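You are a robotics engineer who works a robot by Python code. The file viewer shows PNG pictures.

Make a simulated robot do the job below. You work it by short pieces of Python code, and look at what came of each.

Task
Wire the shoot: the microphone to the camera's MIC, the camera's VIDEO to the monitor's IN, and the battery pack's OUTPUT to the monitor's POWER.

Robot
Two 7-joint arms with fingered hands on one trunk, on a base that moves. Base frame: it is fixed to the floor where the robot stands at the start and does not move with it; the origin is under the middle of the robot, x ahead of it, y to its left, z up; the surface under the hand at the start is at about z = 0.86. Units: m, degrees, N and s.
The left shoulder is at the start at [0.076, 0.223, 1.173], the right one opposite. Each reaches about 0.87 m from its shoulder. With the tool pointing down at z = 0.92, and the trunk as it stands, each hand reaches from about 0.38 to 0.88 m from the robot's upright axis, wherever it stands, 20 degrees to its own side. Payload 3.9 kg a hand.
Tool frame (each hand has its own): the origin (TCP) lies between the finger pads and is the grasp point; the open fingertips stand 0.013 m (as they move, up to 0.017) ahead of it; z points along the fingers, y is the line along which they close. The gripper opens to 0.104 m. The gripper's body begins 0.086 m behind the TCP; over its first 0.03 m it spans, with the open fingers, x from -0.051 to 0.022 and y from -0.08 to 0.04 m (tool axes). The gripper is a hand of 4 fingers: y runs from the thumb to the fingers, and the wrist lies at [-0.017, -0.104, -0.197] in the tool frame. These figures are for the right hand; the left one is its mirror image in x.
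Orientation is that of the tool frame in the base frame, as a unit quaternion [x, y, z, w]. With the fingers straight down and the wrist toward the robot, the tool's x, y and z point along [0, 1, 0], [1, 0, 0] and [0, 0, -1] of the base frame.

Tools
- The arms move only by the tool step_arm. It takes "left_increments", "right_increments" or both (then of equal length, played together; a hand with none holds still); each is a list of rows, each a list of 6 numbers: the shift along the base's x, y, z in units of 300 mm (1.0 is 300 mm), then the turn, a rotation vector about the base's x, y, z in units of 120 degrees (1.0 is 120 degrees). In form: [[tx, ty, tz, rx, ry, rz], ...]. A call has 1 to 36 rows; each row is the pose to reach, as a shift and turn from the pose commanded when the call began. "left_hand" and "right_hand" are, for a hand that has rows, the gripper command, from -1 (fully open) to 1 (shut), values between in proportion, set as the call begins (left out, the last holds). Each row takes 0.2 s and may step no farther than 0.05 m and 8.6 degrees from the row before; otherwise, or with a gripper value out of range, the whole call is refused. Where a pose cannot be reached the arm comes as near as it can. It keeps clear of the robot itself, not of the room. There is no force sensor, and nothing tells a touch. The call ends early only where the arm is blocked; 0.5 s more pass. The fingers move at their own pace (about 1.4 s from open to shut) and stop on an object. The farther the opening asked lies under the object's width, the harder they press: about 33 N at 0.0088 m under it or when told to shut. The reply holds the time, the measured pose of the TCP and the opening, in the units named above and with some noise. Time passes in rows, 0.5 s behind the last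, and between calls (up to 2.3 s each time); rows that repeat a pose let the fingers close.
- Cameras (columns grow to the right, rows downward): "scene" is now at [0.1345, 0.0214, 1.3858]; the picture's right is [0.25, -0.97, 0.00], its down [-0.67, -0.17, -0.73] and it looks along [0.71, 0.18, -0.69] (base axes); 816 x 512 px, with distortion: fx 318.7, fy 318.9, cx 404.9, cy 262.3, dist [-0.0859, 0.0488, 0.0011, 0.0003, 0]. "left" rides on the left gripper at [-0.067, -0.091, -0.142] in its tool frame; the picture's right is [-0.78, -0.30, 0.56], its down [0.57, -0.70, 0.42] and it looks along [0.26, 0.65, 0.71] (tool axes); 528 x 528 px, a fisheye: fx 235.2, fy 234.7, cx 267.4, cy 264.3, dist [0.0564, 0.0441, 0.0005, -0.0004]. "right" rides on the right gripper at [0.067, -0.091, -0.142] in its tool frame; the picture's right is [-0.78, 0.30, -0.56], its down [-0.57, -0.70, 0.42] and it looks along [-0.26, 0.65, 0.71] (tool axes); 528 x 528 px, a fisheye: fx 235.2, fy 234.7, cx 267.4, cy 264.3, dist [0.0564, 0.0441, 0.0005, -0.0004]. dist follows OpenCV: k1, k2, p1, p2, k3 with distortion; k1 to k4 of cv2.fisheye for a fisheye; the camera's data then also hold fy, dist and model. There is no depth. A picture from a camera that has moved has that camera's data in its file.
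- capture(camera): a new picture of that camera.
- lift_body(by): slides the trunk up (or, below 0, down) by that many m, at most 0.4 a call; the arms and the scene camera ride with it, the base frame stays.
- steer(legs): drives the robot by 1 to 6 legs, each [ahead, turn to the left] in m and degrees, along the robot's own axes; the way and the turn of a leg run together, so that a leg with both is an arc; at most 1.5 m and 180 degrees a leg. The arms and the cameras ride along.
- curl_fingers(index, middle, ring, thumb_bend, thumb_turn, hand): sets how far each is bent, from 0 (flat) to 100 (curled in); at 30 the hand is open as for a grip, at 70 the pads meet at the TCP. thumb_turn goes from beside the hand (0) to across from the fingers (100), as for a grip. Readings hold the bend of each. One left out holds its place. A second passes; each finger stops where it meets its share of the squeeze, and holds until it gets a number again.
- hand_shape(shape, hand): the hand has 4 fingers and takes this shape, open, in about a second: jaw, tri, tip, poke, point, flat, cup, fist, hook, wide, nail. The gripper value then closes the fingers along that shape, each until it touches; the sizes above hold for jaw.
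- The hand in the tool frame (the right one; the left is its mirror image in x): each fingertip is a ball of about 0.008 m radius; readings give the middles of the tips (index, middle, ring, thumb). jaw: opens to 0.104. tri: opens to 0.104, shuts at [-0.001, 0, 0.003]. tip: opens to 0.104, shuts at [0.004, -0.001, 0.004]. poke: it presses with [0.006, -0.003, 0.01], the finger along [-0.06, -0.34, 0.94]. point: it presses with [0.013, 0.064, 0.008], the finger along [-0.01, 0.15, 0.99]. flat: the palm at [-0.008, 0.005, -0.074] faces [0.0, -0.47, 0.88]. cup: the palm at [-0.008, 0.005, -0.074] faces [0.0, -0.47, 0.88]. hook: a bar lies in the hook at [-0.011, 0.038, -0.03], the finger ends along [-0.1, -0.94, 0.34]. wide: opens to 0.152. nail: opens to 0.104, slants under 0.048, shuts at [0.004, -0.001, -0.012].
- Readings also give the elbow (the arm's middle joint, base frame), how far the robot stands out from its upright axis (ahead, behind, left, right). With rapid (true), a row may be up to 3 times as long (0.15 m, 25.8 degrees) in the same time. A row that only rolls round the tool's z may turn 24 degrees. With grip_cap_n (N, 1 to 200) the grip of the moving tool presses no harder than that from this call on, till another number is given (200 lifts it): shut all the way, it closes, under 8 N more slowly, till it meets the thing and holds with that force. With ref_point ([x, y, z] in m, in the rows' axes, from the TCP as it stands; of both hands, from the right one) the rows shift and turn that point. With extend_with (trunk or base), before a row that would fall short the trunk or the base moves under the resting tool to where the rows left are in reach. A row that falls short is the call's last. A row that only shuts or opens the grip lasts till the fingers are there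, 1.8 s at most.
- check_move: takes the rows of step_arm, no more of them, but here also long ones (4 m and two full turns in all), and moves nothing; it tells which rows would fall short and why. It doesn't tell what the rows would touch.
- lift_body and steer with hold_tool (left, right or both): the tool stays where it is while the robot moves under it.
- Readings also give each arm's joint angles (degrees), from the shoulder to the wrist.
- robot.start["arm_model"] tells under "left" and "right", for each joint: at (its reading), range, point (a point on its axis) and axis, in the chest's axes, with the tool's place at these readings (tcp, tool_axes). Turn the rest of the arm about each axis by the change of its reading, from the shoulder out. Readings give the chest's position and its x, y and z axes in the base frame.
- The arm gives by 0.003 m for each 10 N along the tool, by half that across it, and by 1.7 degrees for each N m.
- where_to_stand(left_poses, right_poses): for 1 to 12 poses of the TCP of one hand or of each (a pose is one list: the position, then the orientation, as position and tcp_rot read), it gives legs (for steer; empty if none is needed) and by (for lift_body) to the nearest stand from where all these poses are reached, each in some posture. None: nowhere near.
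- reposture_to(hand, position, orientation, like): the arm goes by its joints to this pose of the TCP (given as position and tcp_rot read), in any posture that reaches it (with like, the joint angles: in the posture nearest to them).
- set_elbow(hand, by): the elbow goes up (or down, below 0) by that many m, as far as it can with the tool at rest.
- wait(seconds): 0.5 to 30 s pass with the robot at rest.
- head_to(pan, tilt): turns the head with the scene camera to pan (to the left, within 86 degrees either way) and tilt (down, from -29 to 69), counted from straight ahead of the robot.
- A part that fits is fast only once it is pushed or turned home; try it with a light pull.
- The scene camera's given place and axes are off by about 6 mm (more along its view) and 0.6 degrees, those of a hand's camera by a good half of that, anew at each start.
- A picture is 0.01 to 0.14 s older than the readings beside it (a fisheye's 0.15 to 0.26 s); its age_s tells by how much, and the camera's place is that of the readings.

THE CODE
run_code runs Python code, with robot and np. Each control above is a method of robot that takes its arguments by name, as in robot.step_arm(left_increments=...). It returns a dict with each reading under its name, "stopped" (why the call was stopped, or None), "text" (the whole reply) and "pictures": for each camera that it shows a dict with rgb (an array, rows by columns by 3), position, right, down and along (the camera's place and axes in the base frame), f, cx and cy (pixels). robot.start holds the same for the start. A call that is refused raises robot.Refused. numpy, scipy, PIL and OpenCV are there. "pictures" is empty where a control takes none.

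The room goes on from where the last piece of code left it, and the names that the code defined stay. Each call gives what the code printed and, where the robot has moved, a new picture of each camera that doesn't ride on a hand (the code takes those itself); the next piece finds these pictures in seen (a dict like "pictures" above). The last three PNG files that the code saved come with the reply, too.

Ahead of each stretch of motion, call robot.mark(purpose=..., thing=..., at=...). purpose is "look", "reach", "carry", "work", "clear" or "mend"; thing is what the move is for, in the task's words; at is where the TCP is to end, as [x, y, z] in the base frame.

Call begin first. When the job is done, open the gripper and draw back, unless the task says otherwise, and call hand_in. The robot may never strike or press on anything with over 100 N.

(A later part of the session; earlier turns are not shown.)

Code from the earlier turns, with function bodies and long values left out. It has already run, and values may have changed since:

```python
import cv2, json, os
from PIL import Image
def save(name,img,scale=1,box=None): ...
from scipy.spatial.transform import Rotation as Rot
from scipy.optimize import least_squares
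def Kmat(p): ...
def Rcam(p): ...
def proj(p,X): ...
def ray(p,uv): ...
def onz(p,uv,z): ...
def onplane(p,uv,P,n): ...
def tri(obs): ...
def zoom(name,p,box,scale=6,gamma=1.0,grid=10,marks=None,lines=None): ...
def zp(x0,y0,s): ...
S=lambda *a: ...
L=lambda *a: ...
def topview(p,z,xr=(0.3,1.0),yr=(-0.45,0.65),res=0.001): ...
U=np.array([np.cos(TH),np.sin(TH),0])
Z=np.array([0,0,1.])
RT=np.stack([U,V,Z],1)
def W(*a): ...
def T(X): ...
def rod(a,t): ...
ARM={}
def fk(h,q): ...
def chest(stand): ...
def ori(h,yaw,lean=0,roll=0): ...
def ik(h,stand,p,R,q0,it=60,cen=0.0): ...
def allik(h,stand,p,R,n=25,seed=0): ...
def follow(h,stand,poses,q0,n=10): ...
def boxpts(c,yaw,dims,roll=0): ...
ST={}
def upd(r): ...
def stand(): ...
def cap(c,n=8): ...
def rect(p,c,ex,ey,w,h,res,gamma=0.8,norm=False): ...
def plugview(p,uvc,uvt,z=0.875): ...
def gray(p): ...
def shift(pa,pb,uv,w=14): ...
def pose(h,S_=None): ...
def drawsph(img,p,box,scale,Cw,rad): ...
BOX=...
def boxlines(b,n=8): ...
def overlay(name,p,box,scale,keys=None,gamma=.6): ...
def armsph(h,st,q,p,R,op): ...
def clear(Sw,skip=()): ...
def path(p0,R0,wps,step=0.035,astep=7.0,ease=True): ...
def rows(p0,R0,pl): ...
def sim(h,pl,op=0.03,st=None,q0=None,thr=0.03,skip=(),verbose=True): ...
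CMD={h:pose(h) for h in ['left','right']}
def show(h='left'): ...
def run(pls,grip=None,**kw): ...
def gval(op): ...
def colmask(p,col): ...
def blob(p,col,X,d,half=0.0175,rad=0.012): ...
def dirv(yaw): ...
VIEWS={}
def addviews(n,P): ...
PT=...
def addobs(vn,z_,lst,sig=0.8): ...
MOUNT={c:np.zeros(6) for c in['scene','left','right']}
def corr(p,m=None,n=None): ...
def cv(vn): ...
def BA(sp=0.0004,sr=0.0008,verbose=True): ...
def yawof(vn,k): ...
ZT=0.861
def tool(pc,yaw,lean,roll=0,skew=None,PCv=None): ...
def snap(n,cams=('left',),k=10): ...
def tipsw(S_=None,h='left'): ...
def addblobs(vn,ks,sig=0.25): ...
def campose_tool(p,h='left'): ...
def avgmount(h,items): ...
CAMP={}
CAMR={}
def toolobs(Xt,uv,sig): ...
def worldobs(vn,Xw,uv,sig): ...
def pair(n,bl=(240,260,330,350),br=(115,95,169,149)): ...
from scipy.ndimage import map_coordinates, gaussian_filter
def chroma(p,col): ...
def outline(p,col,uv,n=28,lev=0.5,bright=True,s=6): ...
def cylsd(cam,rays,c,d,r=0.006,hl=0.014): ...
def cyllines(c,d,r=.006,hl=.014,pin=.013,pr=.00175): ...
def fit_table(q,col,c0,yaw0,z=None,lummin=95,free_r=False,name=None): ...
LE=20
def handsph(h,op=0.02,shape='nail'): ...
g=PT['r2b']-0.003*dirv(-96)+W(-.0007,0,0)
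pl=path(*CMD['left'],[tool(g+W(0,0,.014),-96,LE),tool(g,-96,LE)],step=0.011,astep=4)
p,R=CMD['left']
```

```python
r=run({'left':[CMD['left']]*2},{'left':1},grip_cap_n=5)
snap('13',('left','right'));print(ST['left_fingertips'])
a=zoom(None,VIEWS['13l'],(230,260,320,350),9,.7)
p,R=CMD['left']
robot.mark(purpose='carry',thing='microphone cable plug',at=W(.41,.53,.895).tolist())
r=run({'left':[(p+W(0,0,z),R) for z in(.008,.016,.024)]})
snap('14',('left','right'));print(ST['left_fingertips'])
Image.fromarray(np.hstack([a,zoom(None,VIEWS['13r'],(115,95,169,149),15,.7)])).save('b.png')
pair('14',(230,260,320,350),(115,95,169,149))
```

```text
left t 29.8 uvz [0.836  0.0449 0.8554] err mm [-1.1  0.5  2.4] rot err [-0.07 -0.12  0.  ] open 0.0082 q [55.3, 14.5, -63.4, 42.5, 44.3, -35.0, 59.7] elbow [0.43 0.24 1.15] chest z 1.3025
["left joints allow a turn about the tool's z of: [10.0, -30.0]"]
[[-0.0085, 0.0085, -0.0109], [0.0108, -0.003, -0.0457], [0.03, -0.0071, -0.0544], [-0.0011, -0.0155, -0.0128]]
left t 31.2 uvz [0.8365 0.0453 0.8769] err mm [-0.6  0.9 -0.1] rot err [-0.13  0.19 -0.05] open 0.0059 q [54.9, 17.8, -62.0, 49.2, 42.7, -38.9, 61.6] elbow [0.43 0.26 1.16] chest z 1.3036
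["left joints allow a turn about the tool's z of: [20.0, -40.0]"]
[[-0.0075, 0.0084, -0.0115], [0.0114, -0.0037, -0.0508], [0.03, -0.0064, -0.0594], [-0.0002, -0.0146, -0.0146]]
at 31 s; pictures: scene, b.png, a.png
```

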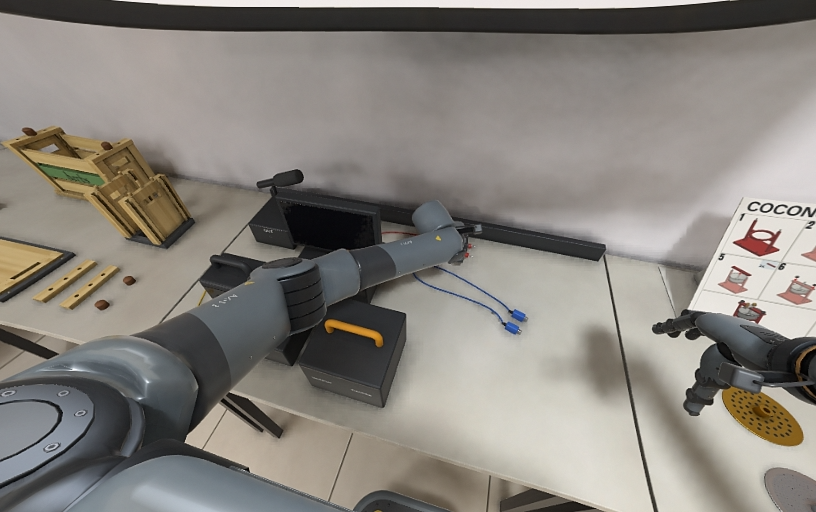

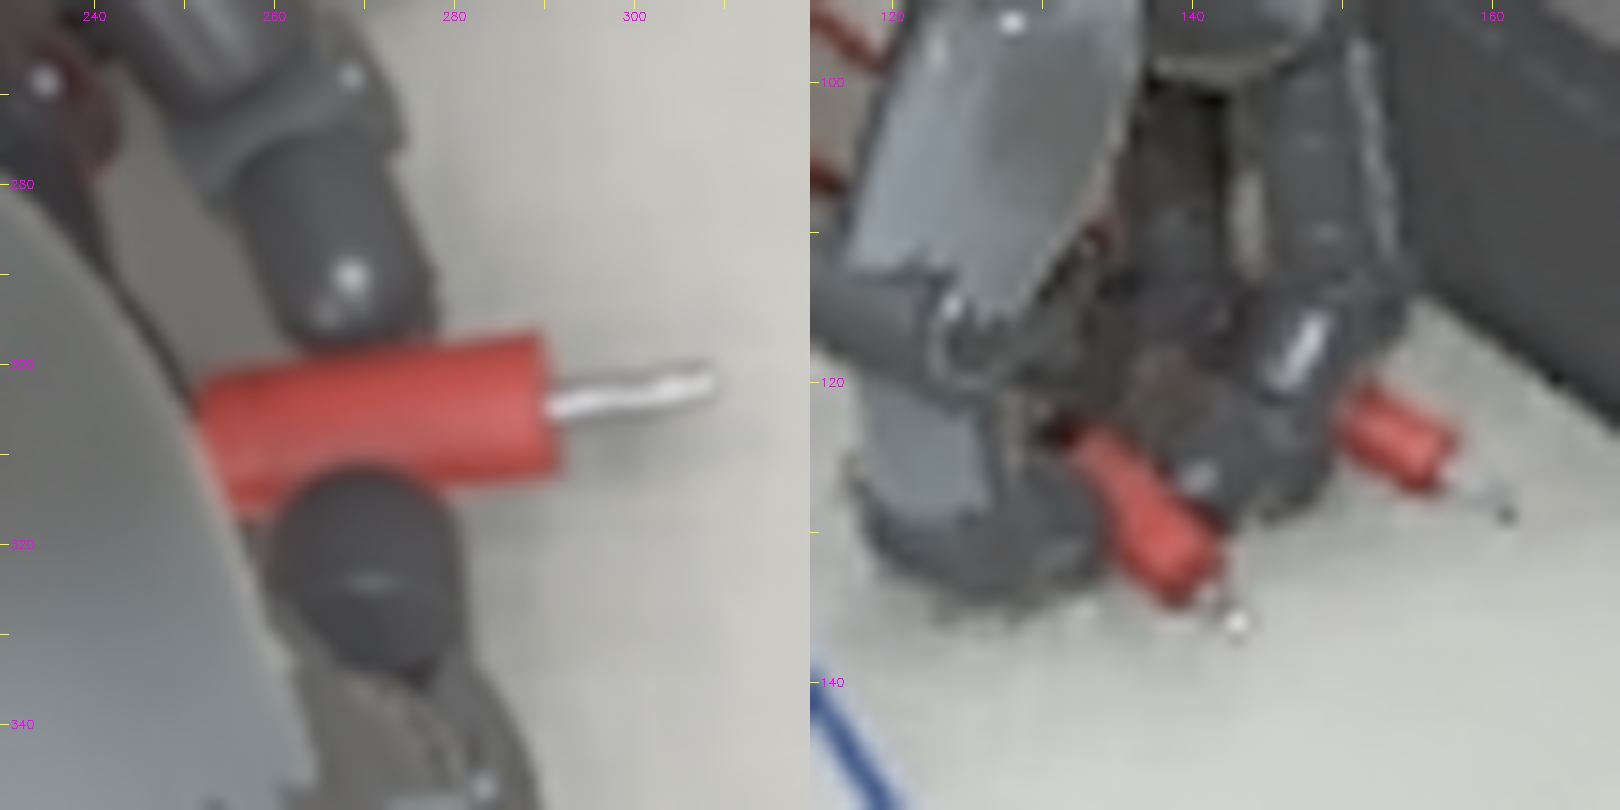

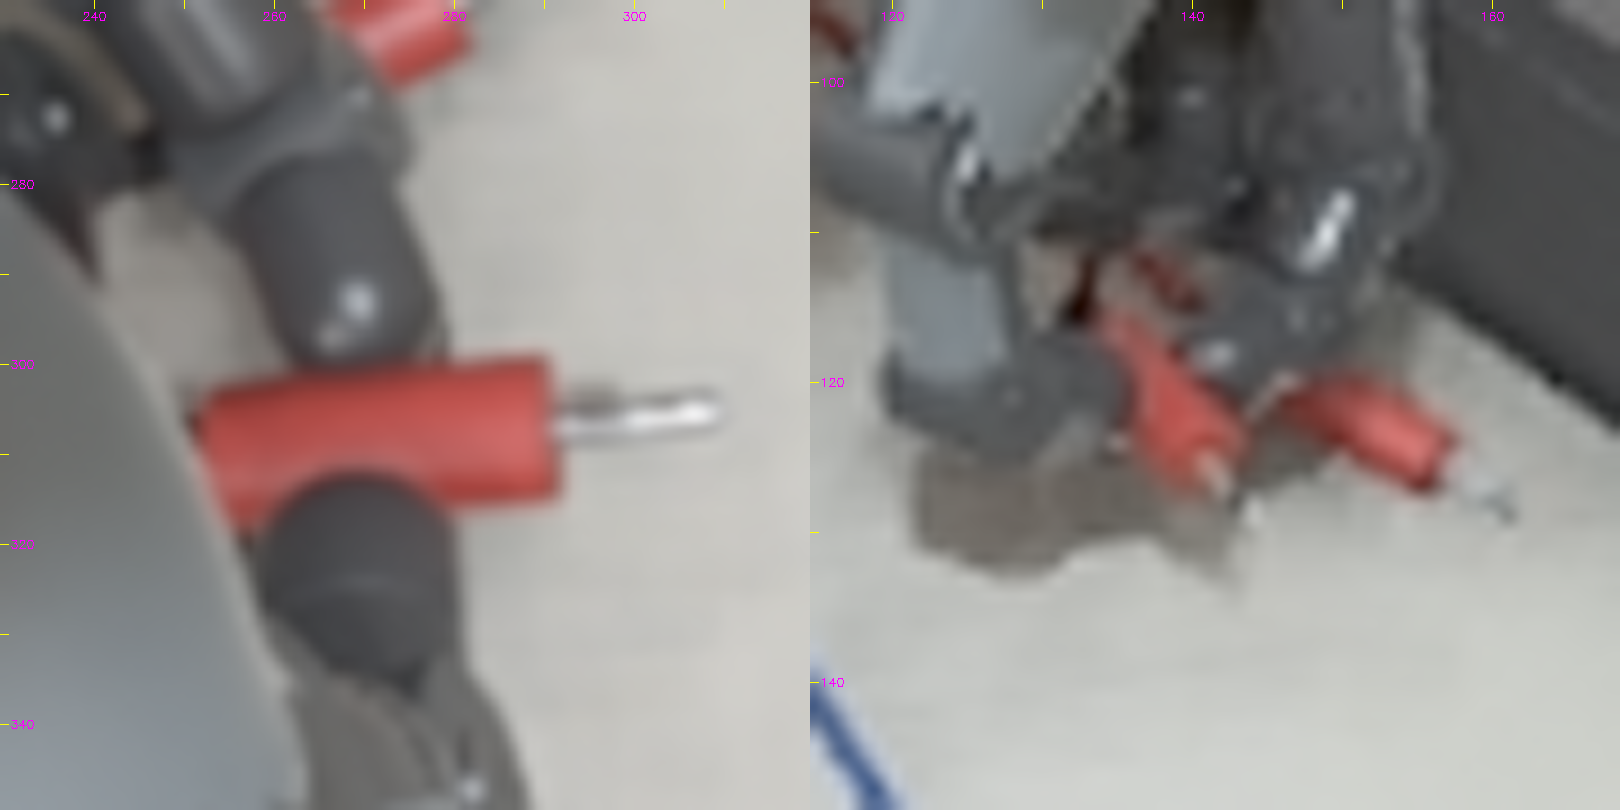

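```python
def toolcam(p):
    q=dict(p);q['position']=CAMP['left'];q['right'],q['down'],q['along']=CAMR['left'].T;return corr(q,MOUNT['left'])
def intool(q,t,R):
    q=dict(q);q['position']=R.T@(q['position']-t)
    for k in('right','down','along'): q[k]=R.T@q[k]
    return q
def dtool(sk,le):
    Rp=Rot.from_euler('z',sk,degrees=True).as_matrix();return Rp@np.array([-np.cos(np.radians(le)),0,np.sin(np.radians(le))])
def fit_hand(vl,vo,col,x0,name='a.png',lummin=(0,0),prior=(.004,.004,.004,15,15),tp=None,no=14,r_=.0059,hl=.014,offsd=1.5):
    ql=toolcam(VIEWS[vl]);t,R=tp or CMD['left'];qs=[ql]+[intool(corr(VIEWS[v]),t,R) for v in vo];data=[]
    x0=np.array(x0,float)
    for i,q in enumerate(qs):
        P,nr,lum=outline(q,col,proj(q,x0[:3])[0],n=30 if i==0 else no);k=lum>lummin[min(i,1)]
        k&=np.abs(cylsd(q['position'],ray(q,P),x0[:3],dtool(*x0[3:5])))<.007;data.append(P[k])
    def f(x):
        d=dtool(x[3],x[4]);r=[(x[:5]-x0)/prior]
        for i,(q,P) in enumerate(zip(qs,data)):
            off=x[3+2*i:5+2*i] if i else 0
            r.append(cylsd(q['position'],ray(q,P+off),x[:3],d,r_,hl)/(1.5e-4 if i==0 else 3e-4))
        r.append(x[5:]/offsd);return np.concatenate(r)
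    x=np.r_[x0,np.zeros(2*len(vo))]
    for fs in(10,3,1): x=least_squares(f,x,loss='cauchy',f_scale=fs,x_scale=[1e-3]*3+[1]*(len(x)-3)).x
    print('c',np.round(x[:3],4),'skew %.1f lean %.1f'%(x[3],x[4]),'off',np.round(x[5:],1))
    ims=[]
    for i,(q,P) in enumerate(zip(qs,data)):
        off=x[3+2*i:5+2*i] if i else 0;u,v=(proj(q,x[:3])[0]-off).astype(int);n=40 if i==0 else (20 if no<20 else 40);s=800//(2*n)
        img=zoom(None,q,(u-n+5,v-n*3//4,u+n+5,v+n*3//4),s,.7,lines=[proj(q,l)-off for l in cyllines(x[:3],dtool(x[3],x[4]),hl=hl,pin=PIN[col])])
        for a in P: cv2.circle(img,(int((a[0]-u+n-5+.5)*s),int((a[1]-v+n*3//4+.5)*s)),1,(0,255,0),-1)
        ims.append(img)
    if name: Image.fromarray(np.hstack(ims)).save(name)
    return x[:5]
PIN={'red':.0135,'yellow':.0095}
x=fit_hand('12l',[],'red',[-.006,-.001,-.009,12,20],name=None)
x=fit_hand('14l',['14r'],'red',[-.007,-.002,-.011,20,15],lummin=(95,0),no=11)
```

```text
c [-0.0058  0.0037 -0.0054] skew 10.8 lean 19.2 off []
c [-0.0015 -0.001  -0.003 ] skew 25.7 lean 12.0 off [-0.4  1.7]
at 31 s; pictures: a.png
```

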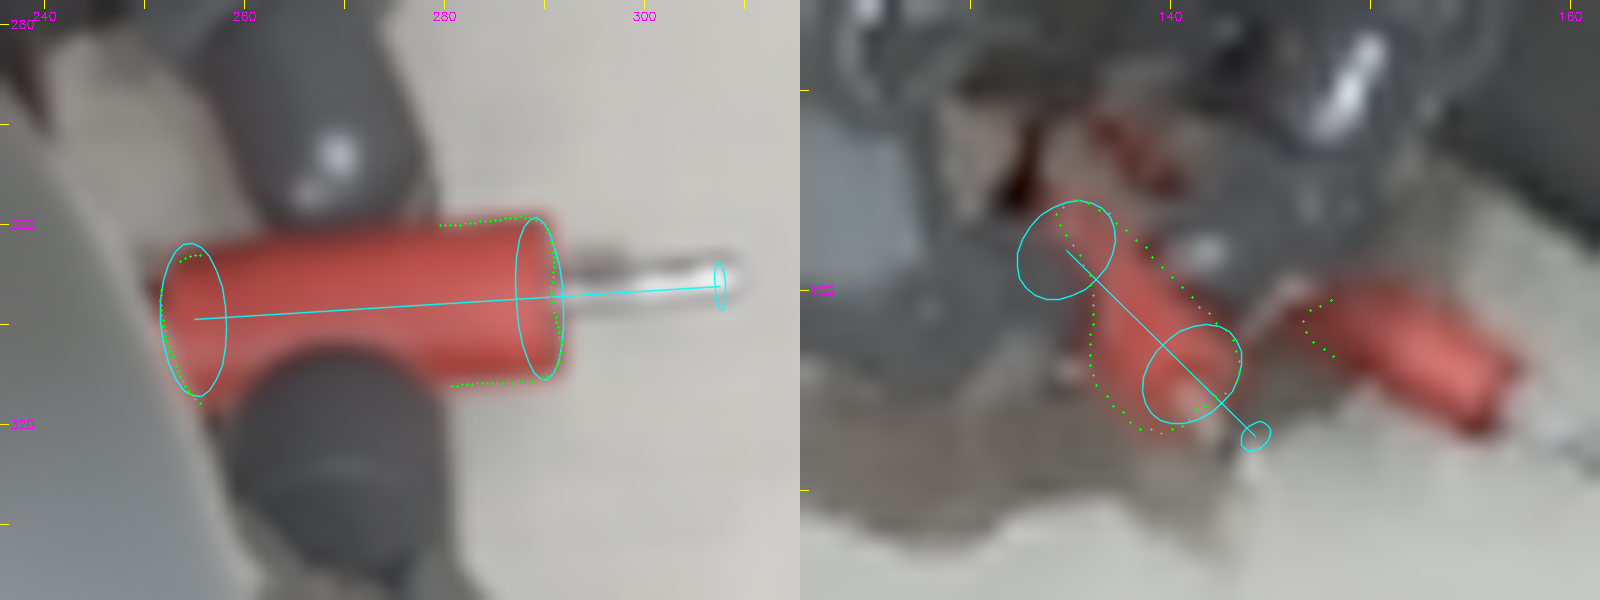

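```python
p,R=CMD['left']
r=run({'left':[(p+W(-.002,0,.005),R),(p+W(-.005,0,.010),R),(p+W(-.008,0,.014),R)]},{'left':1},grip_cap_n=18)
snap('15',('left','right'));print(ST['left_fingertips'])
pair('15',(230,260,320,350),(110,88,164,142))
```

```text
left t 32.2 uvz [0.8283 0.0452 0.89  ] err mm [-0.8  0.8 -1. ] rot err [-0.03  0.13 -0.04] open 0.0042 q [53.4, 20.9, -61.0, 56.1, 40.2, -42.2, 64.3] elbow [0.43 0.27 1.15] chest z 1.3036
["left joints allow a turn about the tool's z of: [20.0, -40.0]"]
[[-0.008, 0.0069, -0.0104], [0.0111, -0.0021, -0.0565], [0.03, -0.0042, -0.0635], [0.0011, -0.0141, -0.0134]]
at 32 s; pictures: scene, a.png
```

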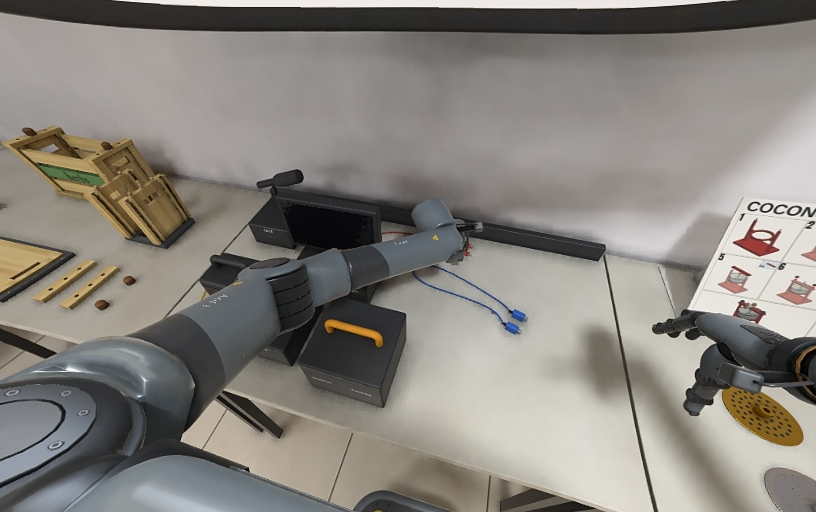

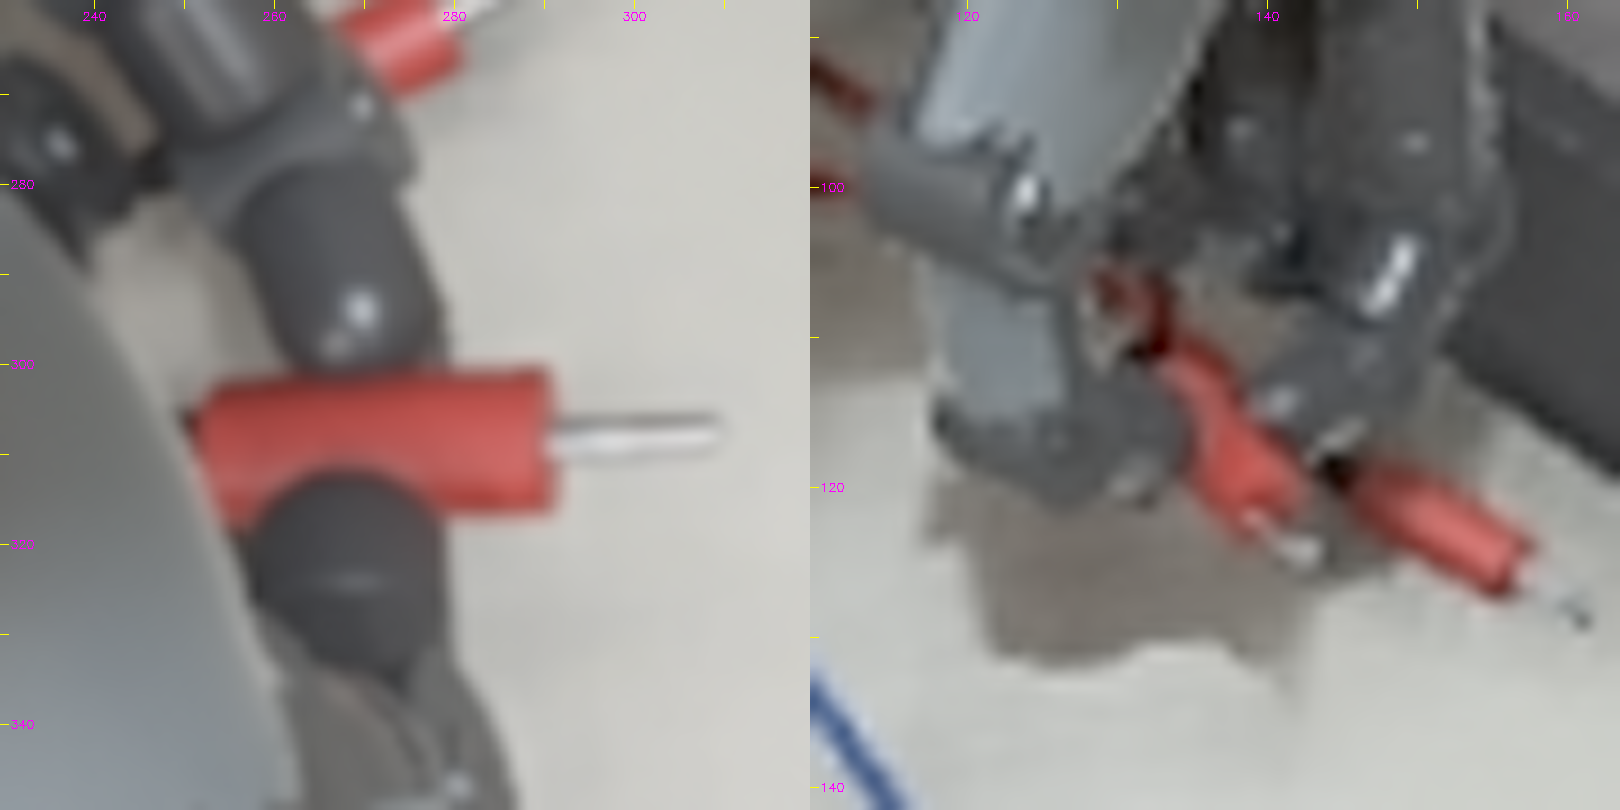

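```python
pl=path(*CMD['left'],[tool(W(.80,.03,.97),-96,20),tool(W(.68,-.05,1.08),-92,20)],step=0.035)
sim('left',pl,0.008)
r=run({'left':pl});snap('16',('left','right','scene'),12)
q=cv('16r');u,v=proj(q,CMD['left'][0])[0].astype(int);print(u,v)
pair('16',(230,260,320,350),(max(0,u-40),max(0,v-50),max(0,u-40)+81,max(0,v-50)+81))
zoom('b.png',VIEWS['16r'],(0,0,400,400),3,.7)
```

```text
left rows 10 ikerr 0.0000 q [ 52.  29. -57. 106.  29. -82.  91.] elbow [0.42 0.32 1.16] {}
left t 34.6 uvz [ 0.6793 -0.0508  1.0647] err mm [-1.2 -1.2 -1.3] rot err [-0.06 -0.11 -0.05] open 0.0037 q [52.8, 30.0, -58.0, 107.0, 29.6, -81.4, 92.3] elbow [0.42 0.32 1.17] chest z 1.3017
["left joints allow a turn about the tool's z of: [230.0, -100.0]"]
139 75
at 35 s; pictures: scene, a.png, b.png
```

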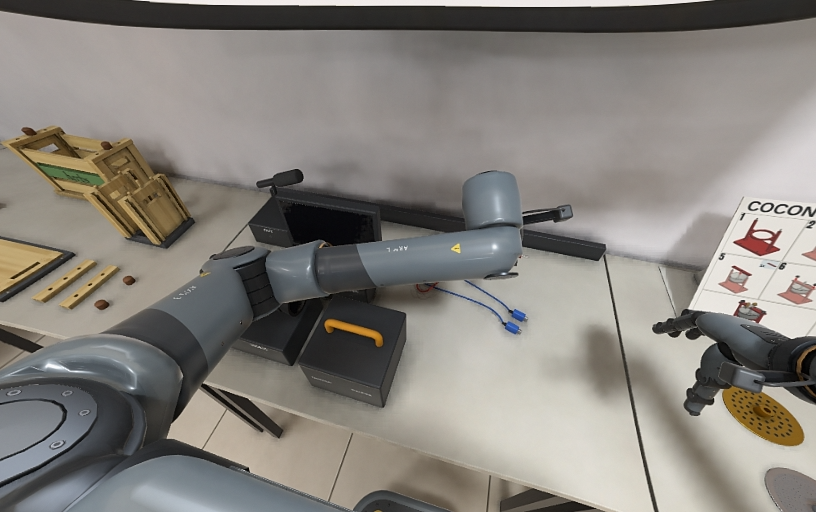

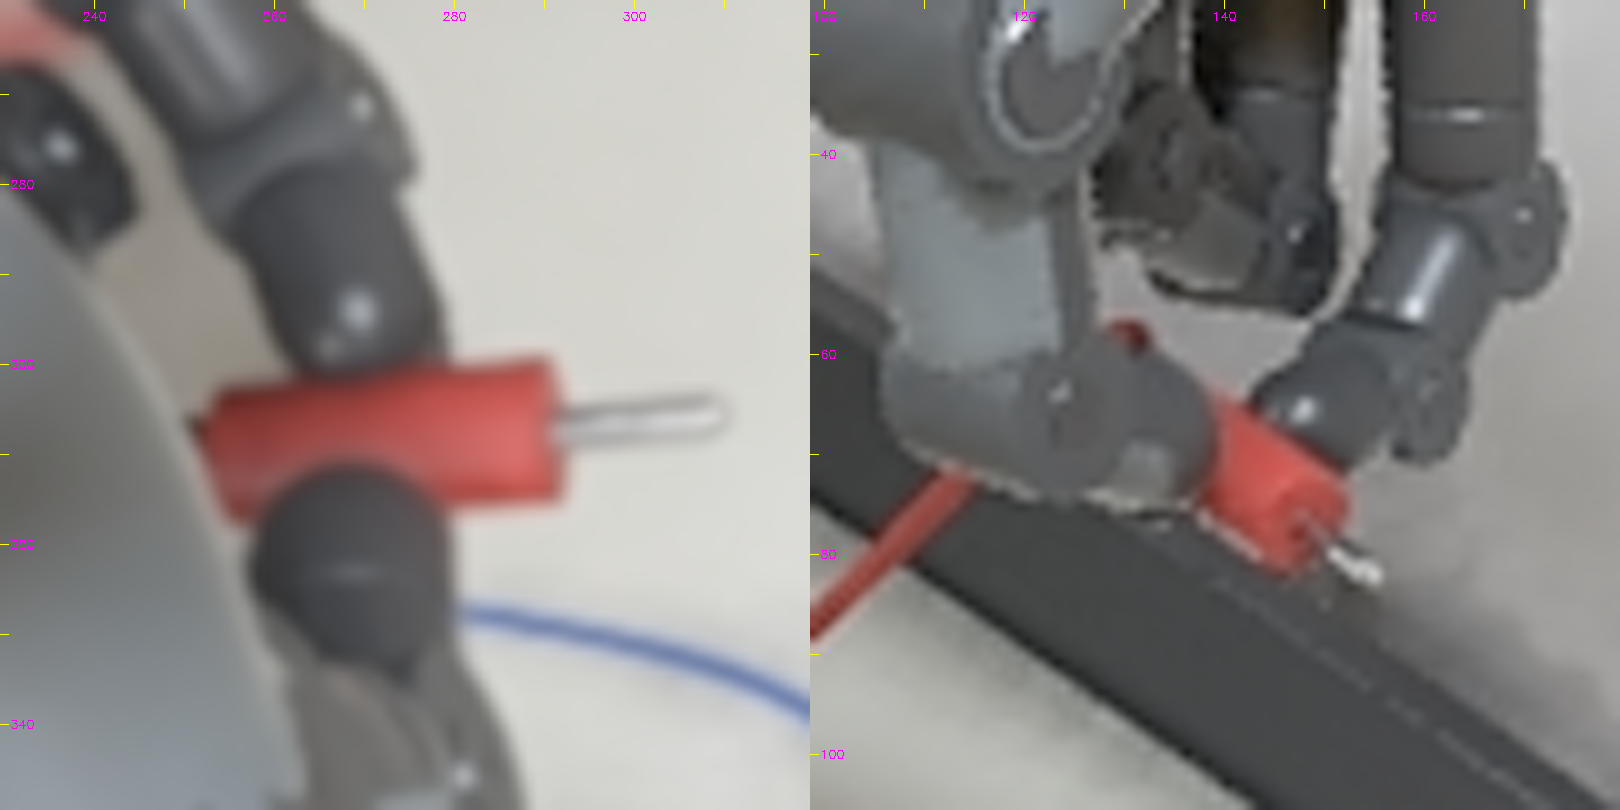

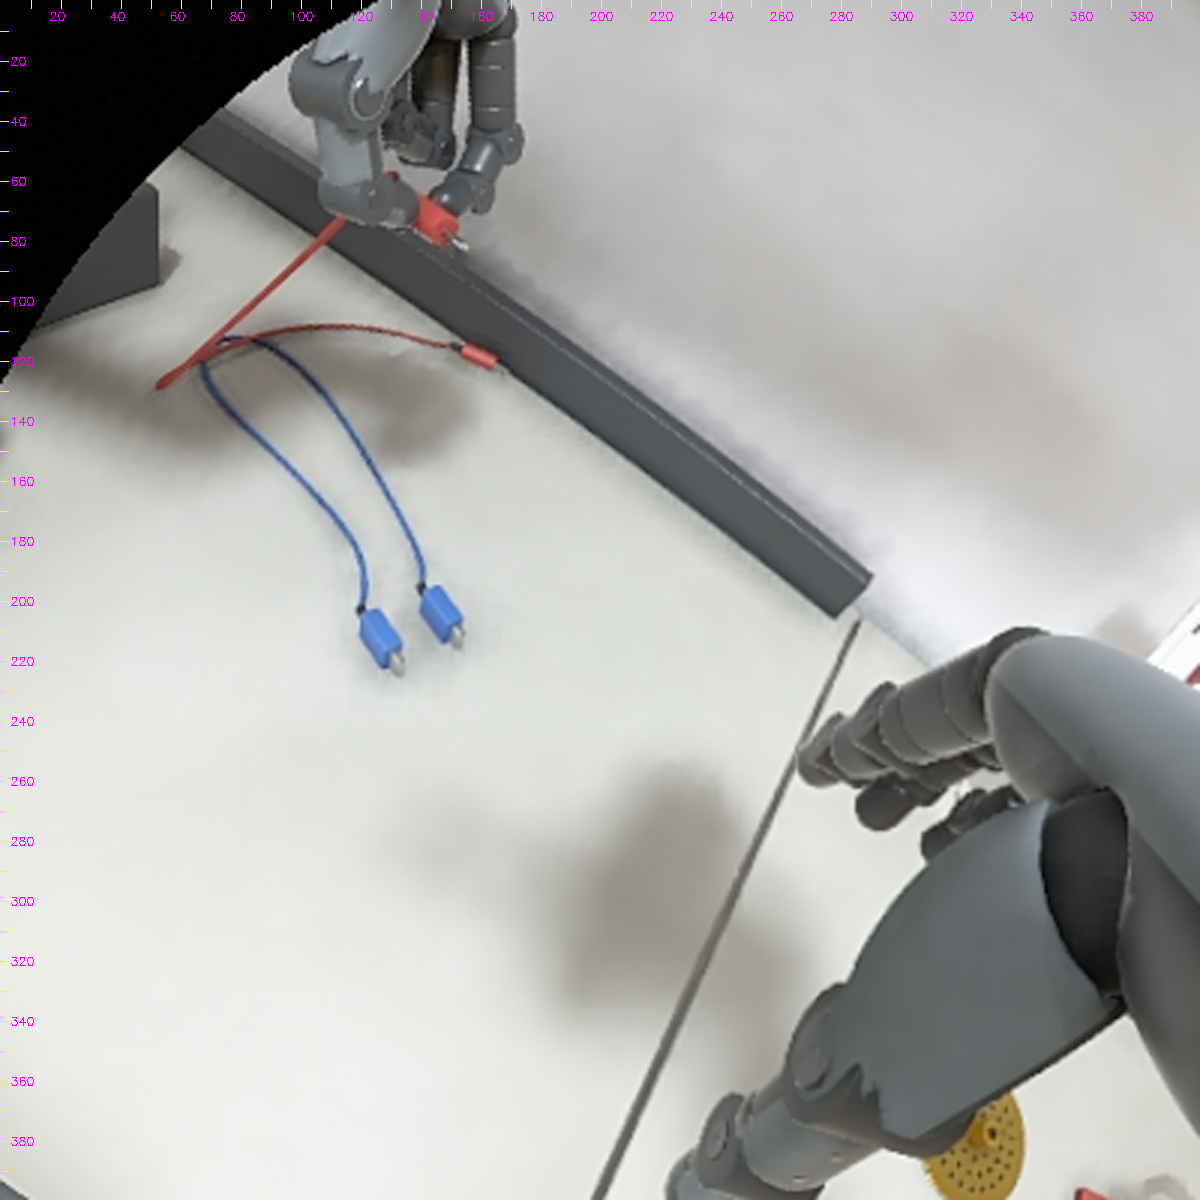

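```python
_outline0=outline
def outline(p,col,uv,n=28,lev=0.45,bright=True,s=6):
    P,nr,lum=_outline0(p,col,uv,n,lev,bright,s);w=2.3 if p['cam']=='left' else 1.5
    ts=np.linspace(-w,w,25);out=[]
    for it in range(2):
        X=P[:,None,:]+nr[:,None,:]*ts[None,:,None]
        I=np.stack([map_coordinates(p['rgbf'][...,c],[X[...,1],X[...,0]],order=3 if False else 1) for c in range(3)],-1)
        fg=I[:,0];bg=I[:,-1];a=((I-bg[:,None])*(fg-bg)[:,None]).sum(-1)/(((fg-bg)**2).sum(-1)[:,None]+1e-6)
        off=np.clip(np.trapezoid(np.clip(a,0,1),ts,axis=1)-w,-1,1);P=P+nr*off[:,None]
    return P,nr,lum
for vn in ['4l','5l','6l','7l']: fit_table(cv(vn),'red',PT['r1'],-86,free_r=True)
x=fit_hand('12l',[],'red',[-.006,-.001,-.009,12,20],name=None,r_=.006)
x=fit_hand('16l',['16r'],'red',[-.006,-.003,-.009,25,12],lummin=(0,0),no=14,r_=.006,prior=(.003,.003,.003,10,10))
print(ST['left_fingertips'])
```

```text
c [0.8772 0.0423 0.8668] yaw -86.4 r 6.35 hl 13.88 n 84 med 0.07
c [0.8762 0.0419 0.8668] yaw -83.0 r 6.01 hl 14.00 n 52 med 0.06
c [0.8782 0.0415 0.8668] yaw -85.4 r 5.95 hl 14.00 n 77 med 0.04
c [0.8777 0.0414 0.8668] yaw -85.1 r 5.97 hl 14.00 n 87 med 0.04
c [-0.0062  0.0032 -0.006 ] skew 11.0 lean 20.4 off []
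c [-0.0023 -0.002  -0.0038] skew 24.3 lean 13.4 off [-1.2  1. ]
[[-0.008, 0.0069, -0.0104], [0.0111, -0.0021, -0.0565], [0.0294, -0.0041, -0.0651], [-0.0003, -0.0136, -0.0137]]
at 35 s; pictures: a.png
```

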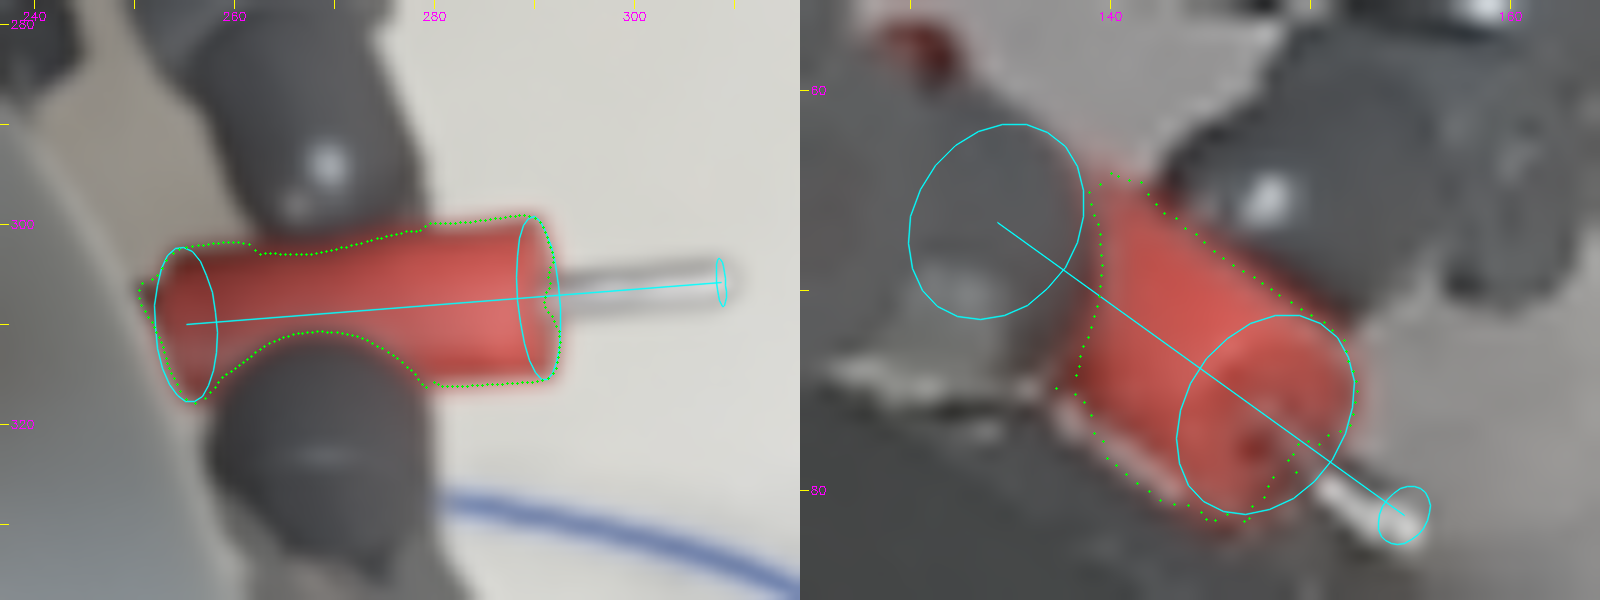

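```python
GR=dict(c=x[:3].copy(),skew=x[3],lean=x[4],tip=.014+.0135)
def Rplug(sk,le): # plug frame (x front,y left,z up) in tool axes, left hand
    return (Rot.from_euler('y',-le,degrees=True).as_matrix()@np.array([[-1,0,0],[0,1,0],[0,0,-1.]]).T@Rot.from_euler('z',-sk,degrees=True).as_matrix()).T
def bytip(tip,yaw=0,roll=0,pitch=0,G=None):
    G=G or GR;Rp=Rplug(G['skew'],G['lean'])
    R=RT@Rot.from_euler('ZYX',[yaw,-pitch,-roll],degrees=True).as_matrix()@Rp.T
    return np.array(tip)-R@(G['c']+G['tip']*Rp[:,0]),R
print(np.round(Rplug(24,13)[:,0],3),np.round(dtool(24,13),3))
# socket guesses from the first scene view
q=cv('0s');z_=zp(260,170,6)
for nm,uv,uf in [('MIC',z_(118,590),.431),('camPOWER',z_(215,635),.431),('VIDEO',z_(392,716),.431),('OUTPUT',z_(739,948),.405),('CHARGE',z_(974,1058),.405),('monOUT',z_(809,461),.616),('micOUT',z_(531,152),.744)]:
    print(nm,np.round(T(onplane(q,uv,W(uf,0,0),U)[0]),4))
CAMP['right']=np.array([0.0672,-0.0912,-0.1422]);CAMR['right']=np.diag([-1,1,1])@CAMR['left']@np.diag([-1,1,1]);CAMR['right'][:,0]=np.cross(CAMR['right'][:,1],CAMR['right'][:,2])
print(np.round(CAMR['right'].T,2))
def standT(u,v,hd,z): p=W(u,v,0);return (p[0],p[1],hd-14.3,z)
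def segdist(a,b,Sw):
    d=b-a;t=np.clip((Sw[:,:3]-a)@d/(d@d),0,1);return (np.linalg.norm(a+t[:,None]*d-Sw[:,:3],axis=1)-Sw[:,3])
def margin(h,q): m=ARM[h]['rng'];return np.min(np.minimum(q-m[:,0],m[:,1]-q))
def trunksph(st):
    c,Rc=chest(st);return np.array([np.r_[c+Rc@[0,y,z],.125] for y in(-.04,.04) for z in(0,-.12,-.25,-.4)]+[np.r_[c+Rc@[.06,0,.25],.13]])
def sphd(A,B): return (np.linalg.norm(A[:,None,:3]-B[None,:,:3],axis=2)-A[:,None,3]-B[None,:,3]).min()
def boxhit(a,b,skip=()):
    P=T(np.linspace(a,b,40));return any(np.all((P>np.array(B[0::2]))&(P<np.array(B[1::2])),axis=1).any() for k,B in BOX.items() if k not in skip)
def findobs(st,Sp,SL,n=4000,az=(30,65),el=(0,32),dist=(.18,.34),Rref=None,seed=0,q0=None,top=5,side=-1):
    rs=np.random.RandomState(seed);Rref=CMD['right'][1] if Rref is None else Rref;q0=np.array(ST['right_joint angles']) if q0 is None else q0
    out=[];HS=handsph('right',0.1);tr=trunksph(st)
    for i in range(n):
        a,e,d=np.radians(rs.uniform(*az)),np.radians(rs.uniform(*el)),rs.uniform(*dist)
        w=W(np.cos(a)*np.cos(e),-side*np.sin(a)*np.cos(e),-np.sin(e));cp=Sp-d*w
        if segdist(cp,Sp-.003*U,SL).min()<.002 or boxhit(cp,Sp-.004*w-.002*U): continue
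        th=np.radians(rs.uniform(0,52));ph=rs.uniform(0,2*np.pi);dt=CAMR['right']@[np.sin(th)*np.cos(ph),np.sin(th)*np.sin(ph),np.cos(th)]
        if segdist(CAMP['right']+.03*dt,CAMP['right']+d*dt,HS[:-2]).min()<.015: continue
        v0=Rref@dt;ax=np.cross(v0,w);R=Rot.from_rotvec(w*rs.normal(0,.7)).as_matrix()@rod(ax/np.linalg.norm(ax),np.arccos(v0@w))@Rref
        p=cp-R@CAMP['right'];Sw=np.c_[HS[:,:3]@R.T+p,HS[:,3]]
        if min(v[0] for v in clear(Sw).values())<.025 or sphd(Sw,SL)<.04: continue
        q,er,pts=ik('right',st,p,R,q0,80)
        if er>5e-4 or margin('right',q)<6: continue
        Sw=armsph('right',st,q,p,R,.1);c1=min(v[0] for v in clear(Sw).values());c2=sphd(Sw,SL);c3=sphd(Sw[:-3],tr)
        if c1<.025 or c2<.04 or c3<.01: continue
        rot=np.degrees(Rot.from_matrix(R@Rref.T).magnitude())
        out.append((d*100+rot/25+abs(np.degrees(a)-45)/8+np.degrees(e)/12,p,R,q,dict(az=round(np.degrees(a)),el=round(np.degrees(e)),d=round(d,3),off=round(np.degrees(th)),rot=round(rot),c=np.round([c1,c2,c3],3))))
    out.sort(key=lambda o:o[0]);print(len(out),'found')
    for o in out[:top]: print('  ',np.round(T(o[1]),3),np.round(o[3]),o[4])
    return out
Sp=W(.431,.535,.892)
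for s_ in [(-.03,.01,0,1.3),(0.0,0.0,20,1.3),(0.0,0.0,20,1.2),(0.0,0.15,20,1.25)]:
    st=standT(*s_);print(s_)
    qL=sim('left',path(*CMD['left'],[bytip(W(.40,.1,1.0),-60,10),bytip(Sp-.1*U,0,35),bytip(Sp+.0135*U,0,35)]),0.008,st)
    SL=armsph('left',st,qL,*bytip(Sp-.002*U,0,35),.008);print('trunk',sphd(SL[:-3],trunksph(st)))
    o=findobs(st,Sp,SL,2500,top=3)
```

```text
[-0.89  -0.396  0.225] [-0.89  -0.396  0.225]
MIC [0.431  0.5315 0.8971]
camPOWER [0.431  0.4842 0.8963]
VIDEO [0.431  0.4039 0.8952]
OUTPUT [0.405  0.2496 0.896 ]
CHARGE [0.405  0.1698 0.8941]
monOUT [0.616  0.3438 0.8939]
micOUT [0.744  0.5679 0.9013]
[[-0.78  0.29 -0.56]
 [-0.57 -0.7   0.43]
 [-0.27  0.65  0.71]]
(-0.03, 0.01, 0, 1.3)
left rows 29 ikerr 0.0001 q [ -2.  49.   6.  90.  51. -96. 113.] elbow [0.06 0.45 1.11] {'cam': (-0.005, 28, 6), 'bat': (0.015, 12, 1), 'table': (0.015, 28, 1)}
trunk 0.10122094285475686
0 found
(0.0, 0.0, 20, 1.3)
left rows 29 ikerr 0.0000 q [ 27.  51. -30.  82.  59. -90. 117.] elbow [0.06 0.47 1.15] {'cam': (-0.005, 28, 6), 'bat': (0.015, 12, 1), 'table': (0.015, 28, 1)}
trunk 0.11659052662045516
2 found
   [0.223 0.436 0.829] [  42.  -14.  -59.   47. -137.   42. -160.] {'az': 34, 'el': 19, 'd': 0.31, 'off': 45, 'rot': 67, 'c': array([0.048, 0.099, 0.022])}
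   [0.155 0.514 0.938] [  63.  -14. -100.   45. -103.  -14.  -99.] {'az': 33, 'el': 28, 'd': 0.336, 'off': 50, 'rot': 84, 'c': array([0.108, 0.076, 0.032])}
(0.0, 0.0, 20, 1.2)
left rows 29 ikerr 0.0001 q [  27.   47.  -14.   90.   54. -108.  116.] elbow [0.06 0.47 1.04] {'cam': (-0.005, 28, 6), 'bat': (0.015, 12, 1), 'table': (0.015, 28, 1)}
trunk 0.11397933013569422
6 found
   [0.223 0.436 0.829] [  43.  -10.  -53.   66. -143.   58. -152.] {'az': 34, 'el': 19, 'd': 0.31, 'off': 45, 'rot': 67, 'c': array([0.048, 0.058, 0.03 ])}
   [0.189 0.448 0.805] [  54.   -2. -102.   54. -103.  -26. -112.] {'az': 47, 'el': 1, 'd': 0.334, 'off': 44, 'rot': 87, 'c': array([0.029, 0.134, 0.049])}
   [0.239 0.355 0.843] [  50.    1.  -57.   70. -120.   70. -162.] {'az': 47, 'el': 24, 'd': 0.321, 'off': 50, 'rot': 78, 'c': array([0.032, 0.108, 0.056])}
(0.0, 0.15, 20, 1.25)
left rows 29 ikerr 0.1641 q [ 110.   56. -140.  110.  112.  -38.  146.] elbow [0.18 0.6  1.38] {'cam': (-0.005, 28, 6), 'bat': (0.015, 12, 1), 'table': (0.015, 28, 1)}
trunk 0.11724234082713908
9 found
   [0.23  0.5   0.832] [  24.   10.  -56.   80. -123.   40. -155.] {'az': 34, 'el': 22, 'd': 0.252, 'off': 49, 'rot': 70, 'c': array([0.028, 0.065, 0.045])}
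   [0.244 0.456 0.805] [   4.   17.  -54.   87. -128.   14. -141.] {'az': 45, 'el': 10, 'd': 0.287, 'off': 39, 'rot': 68, 'c': array([0.027, 0.103, 0.036])}
   [0.223 0.436 0.829] [  26.   15.  -59.   97. -143.   58. -151.] {'az': 34, 'el': 19, 'd': 0.31, 'off': 45, 'rot': 67, 'c': array([0.048, 0.106, 0.056])}
at 35 s; pictures: none, as the robot has not moved
```

```python
def circ(q,c,r_):
    d=c-q['position'];d/=np.linalg.norm(d);a=np.cross(d,[.1,.2,1]);a/=np.linalg.norm(a);b=np.cross(d,a);t=np.linspace(0,2*np.pi,40)
    return proj(q,c+r_*(np.cos(t)[:,None]*a+np.sin(t)[:,None]*b))
ft=np.array(ST['left_fingertips'])
qr=intool(corr(VIEWS['16r']),*CMD['left']);ql=toolcam(VIEWS['16l'])
a=zoom(None,qr,(116,50,166,90),18,.55,5,lines=[circ(qr,ft[i],.008) for i in(0,3)])
b=zoom(None,ql,(245,275,317,347),10,.55,5,lines=[circ(ql,ft[i],.008) for i in(0,3)])
Image.fromarray(np.hstack([a,b])).save('a.png')
for vn in ['5l','6l']: fit_table(cv(vn),'red',PT['r2'],-86,free_r=True)
for vn in ['9l','10l','11l','12l']: fit_table(cv(vn),'red',PT['r2b'],-96,free_r=True)
print('ray per mm in right view',proj(qr,GR['c']+.001*(GR['c']-ql['position'])/.17)-proj(qr,GR['c']))
```

```text
c [0.8383 0.0369 0.867 ] yaw -85.3 r 6.10 hl 11.99 n 81 med 0.08
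c [0.8397 0.0382 0.867 ] yaw -85.3 r 5.98 hl 13.68 n 106 med 0.06
c [0.8372 0.0405 0.867 ] yaw -96.7 r 6.13 hl 14.00 n 85 med 0.07
c [0.8373 0.0391 0.867 ] yaw -95.9 r 5.95 hl 13.60 n 115 med 0.04
c [0.8378 0.041  0.867 ] yaw -95.5 r 5.93 hl 13.43 n 127 med 0.02
c [0.838  0.0407 0.867 ] yaw -95.5 r 5.96 hl 14.00 n 124 med 0.03
ray per mm in right view [[-0.02569989  0.62150795]]
at 35 s; pictures: a.png
```

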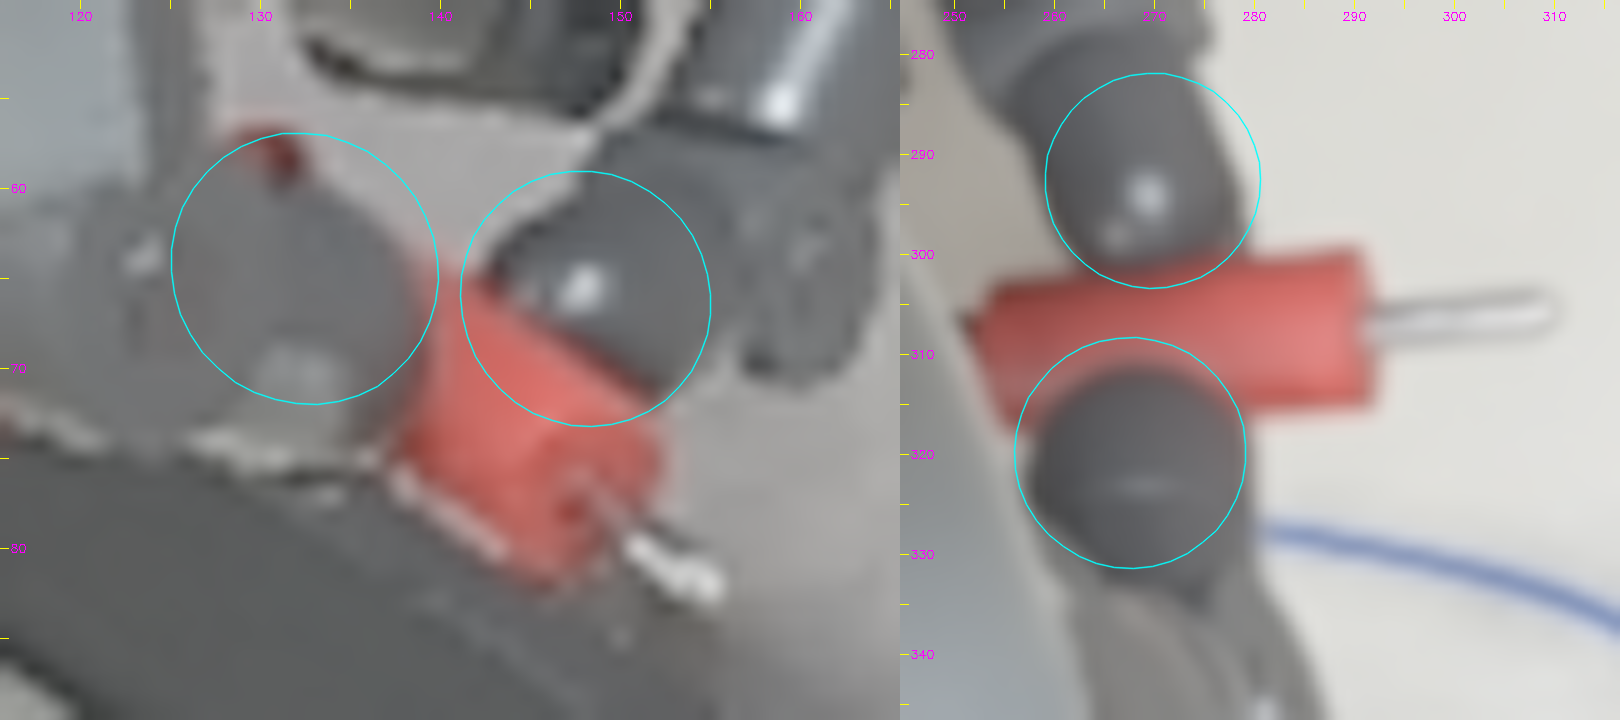

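```python
x12=fit_hand('12l',[],'red',[-.006,-.001,-.009,12,20],name=None,r_=.00595,hl=.0135,lummin=(95,0),prior=(.005,.005,.005,10,1))
t,R=pose('left',VIEWS['12l']['ST']);print('world',T(R@x12[:3]+t))
x=fit_hand('16l',['16r'],'red',[-.004,-.004,-.008,25,12],lummin=(95,0),no=14,r_=.00595,hl=.0135,prior=(.004,.004,.004,10,10),offsd=3)
```

```text
c [-0.0078  0.0009 -0.0096] skew 11.5 lean 19.5 off []
world [0.8391688  0.0406213  0.86613361]
c [-0.0037 -0.0038 -0.0066] skew 24.5 lean 13.1 off [-1.2 -1.3]
at 35 s; pictures: a.png
```

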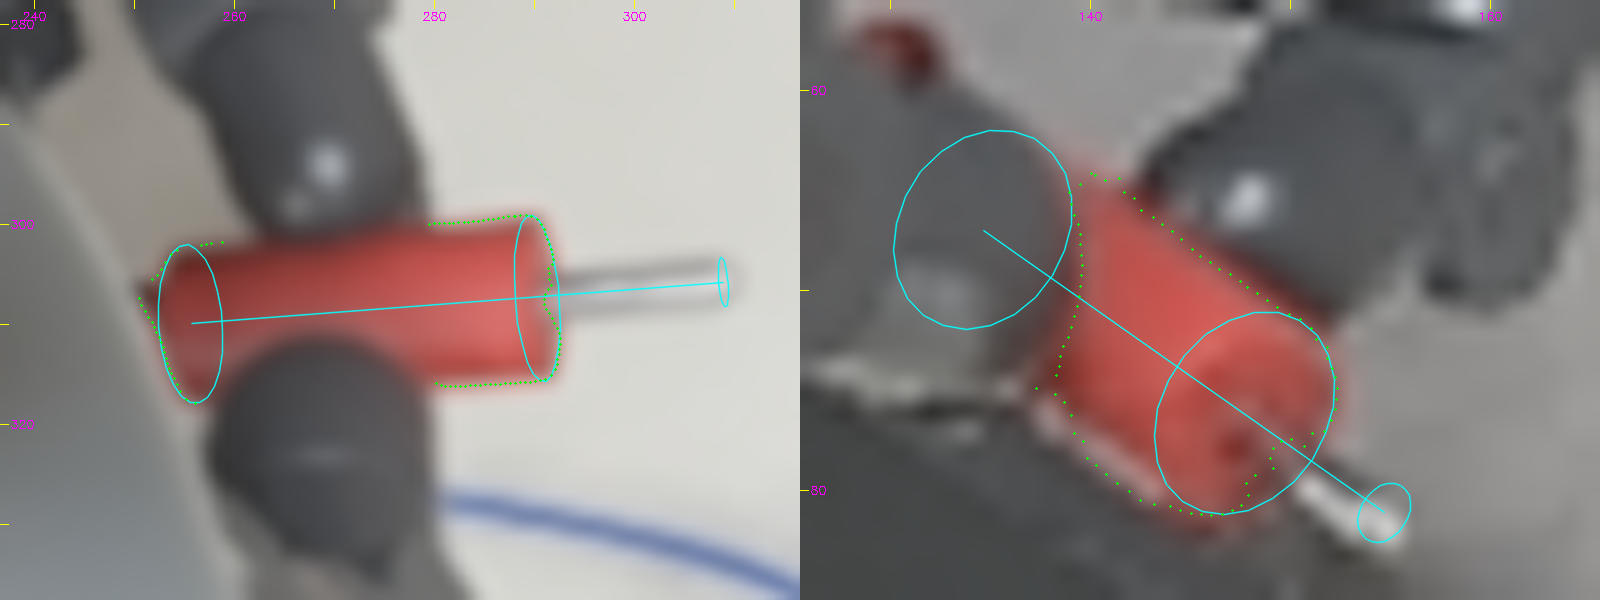

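```python
GR=dict(c=np.array([-.0039,-.0041,-.0070]),skew=24.5,lean=13.1,tip=.0135+.014)
def steer(legs,**kw):
    s0=ST['robot x, y, heading'];r=upd(robot.steer(legs=legs,**kw));s1=ST['robot x, y, heading']
    Rz=Rot.from_euler('z',s1[2]-s0[2],degrees=True).as_matrix()
    for h in CMD:
        if kw.get('hold_tool') in(h,'both'): continue
        p,R=CMD[h];CMD[h]=(Rz@(p-[s0[0],s0[1],0])+[s1[0],s1[1],0],Rz@R)
    print('base',np.round(T([s1[0],s1[1],0])[:2],4),s1[2]+14.3);show('left');return r
def snap(n,cams=('left',),k=10):
    for c in cams:
        p=cap(c,k);p['ST']=dict(ST);p['CMD']=dict(CMD);VIEWS[n+c[0]]=p
st=standT(-.113,.013,0,1.30);p,R=CMD['left'];p0=p+W(-.21,0,0)
pl1=path(p0,R,[bytip(W(.36,-.09,1.18),-100,0,15),bytip(W(.28,-.10,1.32),-100,0,40)])
q=sim('left',pl1,.008,st);SL=armsph('left',st,q,*pl1[-1],.008);print('trunk',sphd(SL[:-4],trunksph(st)))
pl2=path(*pl1[-1],[bytip(W(.30,.05,1.10),-70,10,10),bytip(W(.28,.30,.96),-25,28),bytip(W(.26,.49,.90),0,35)])
q=sim('left',pl2,.008,st,q)
q=sim('left',path(*pl2[-1],[bytip(W(.33,.532,.896),0,35),bytip(W(.44,.532,.896),0,35)]),.008,st,q)
```

```text
left rows 11 ikerr 0.0000 q [ 54.  29. -33. 142.  54. -99. 124.] elbow [0.22 0.32 1.18] {}
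trunk 0.08541111055326162
left rows 23 ikerr 0.0233 q [ -17.   28.   21.  114.   34. -108.  107.] elbow [-0.11  0.38  1.05] {}
left rows 8 ikerr 0.0000 q [  20.   32.   15.   69.   25. -102.  100.] elbow [0.09 0.39 1.09] {'cam': (0.001, 7, 6), 'table': (0.015, 4, 1)}
at 35 s; pictures: none, as the robot has not moved
```

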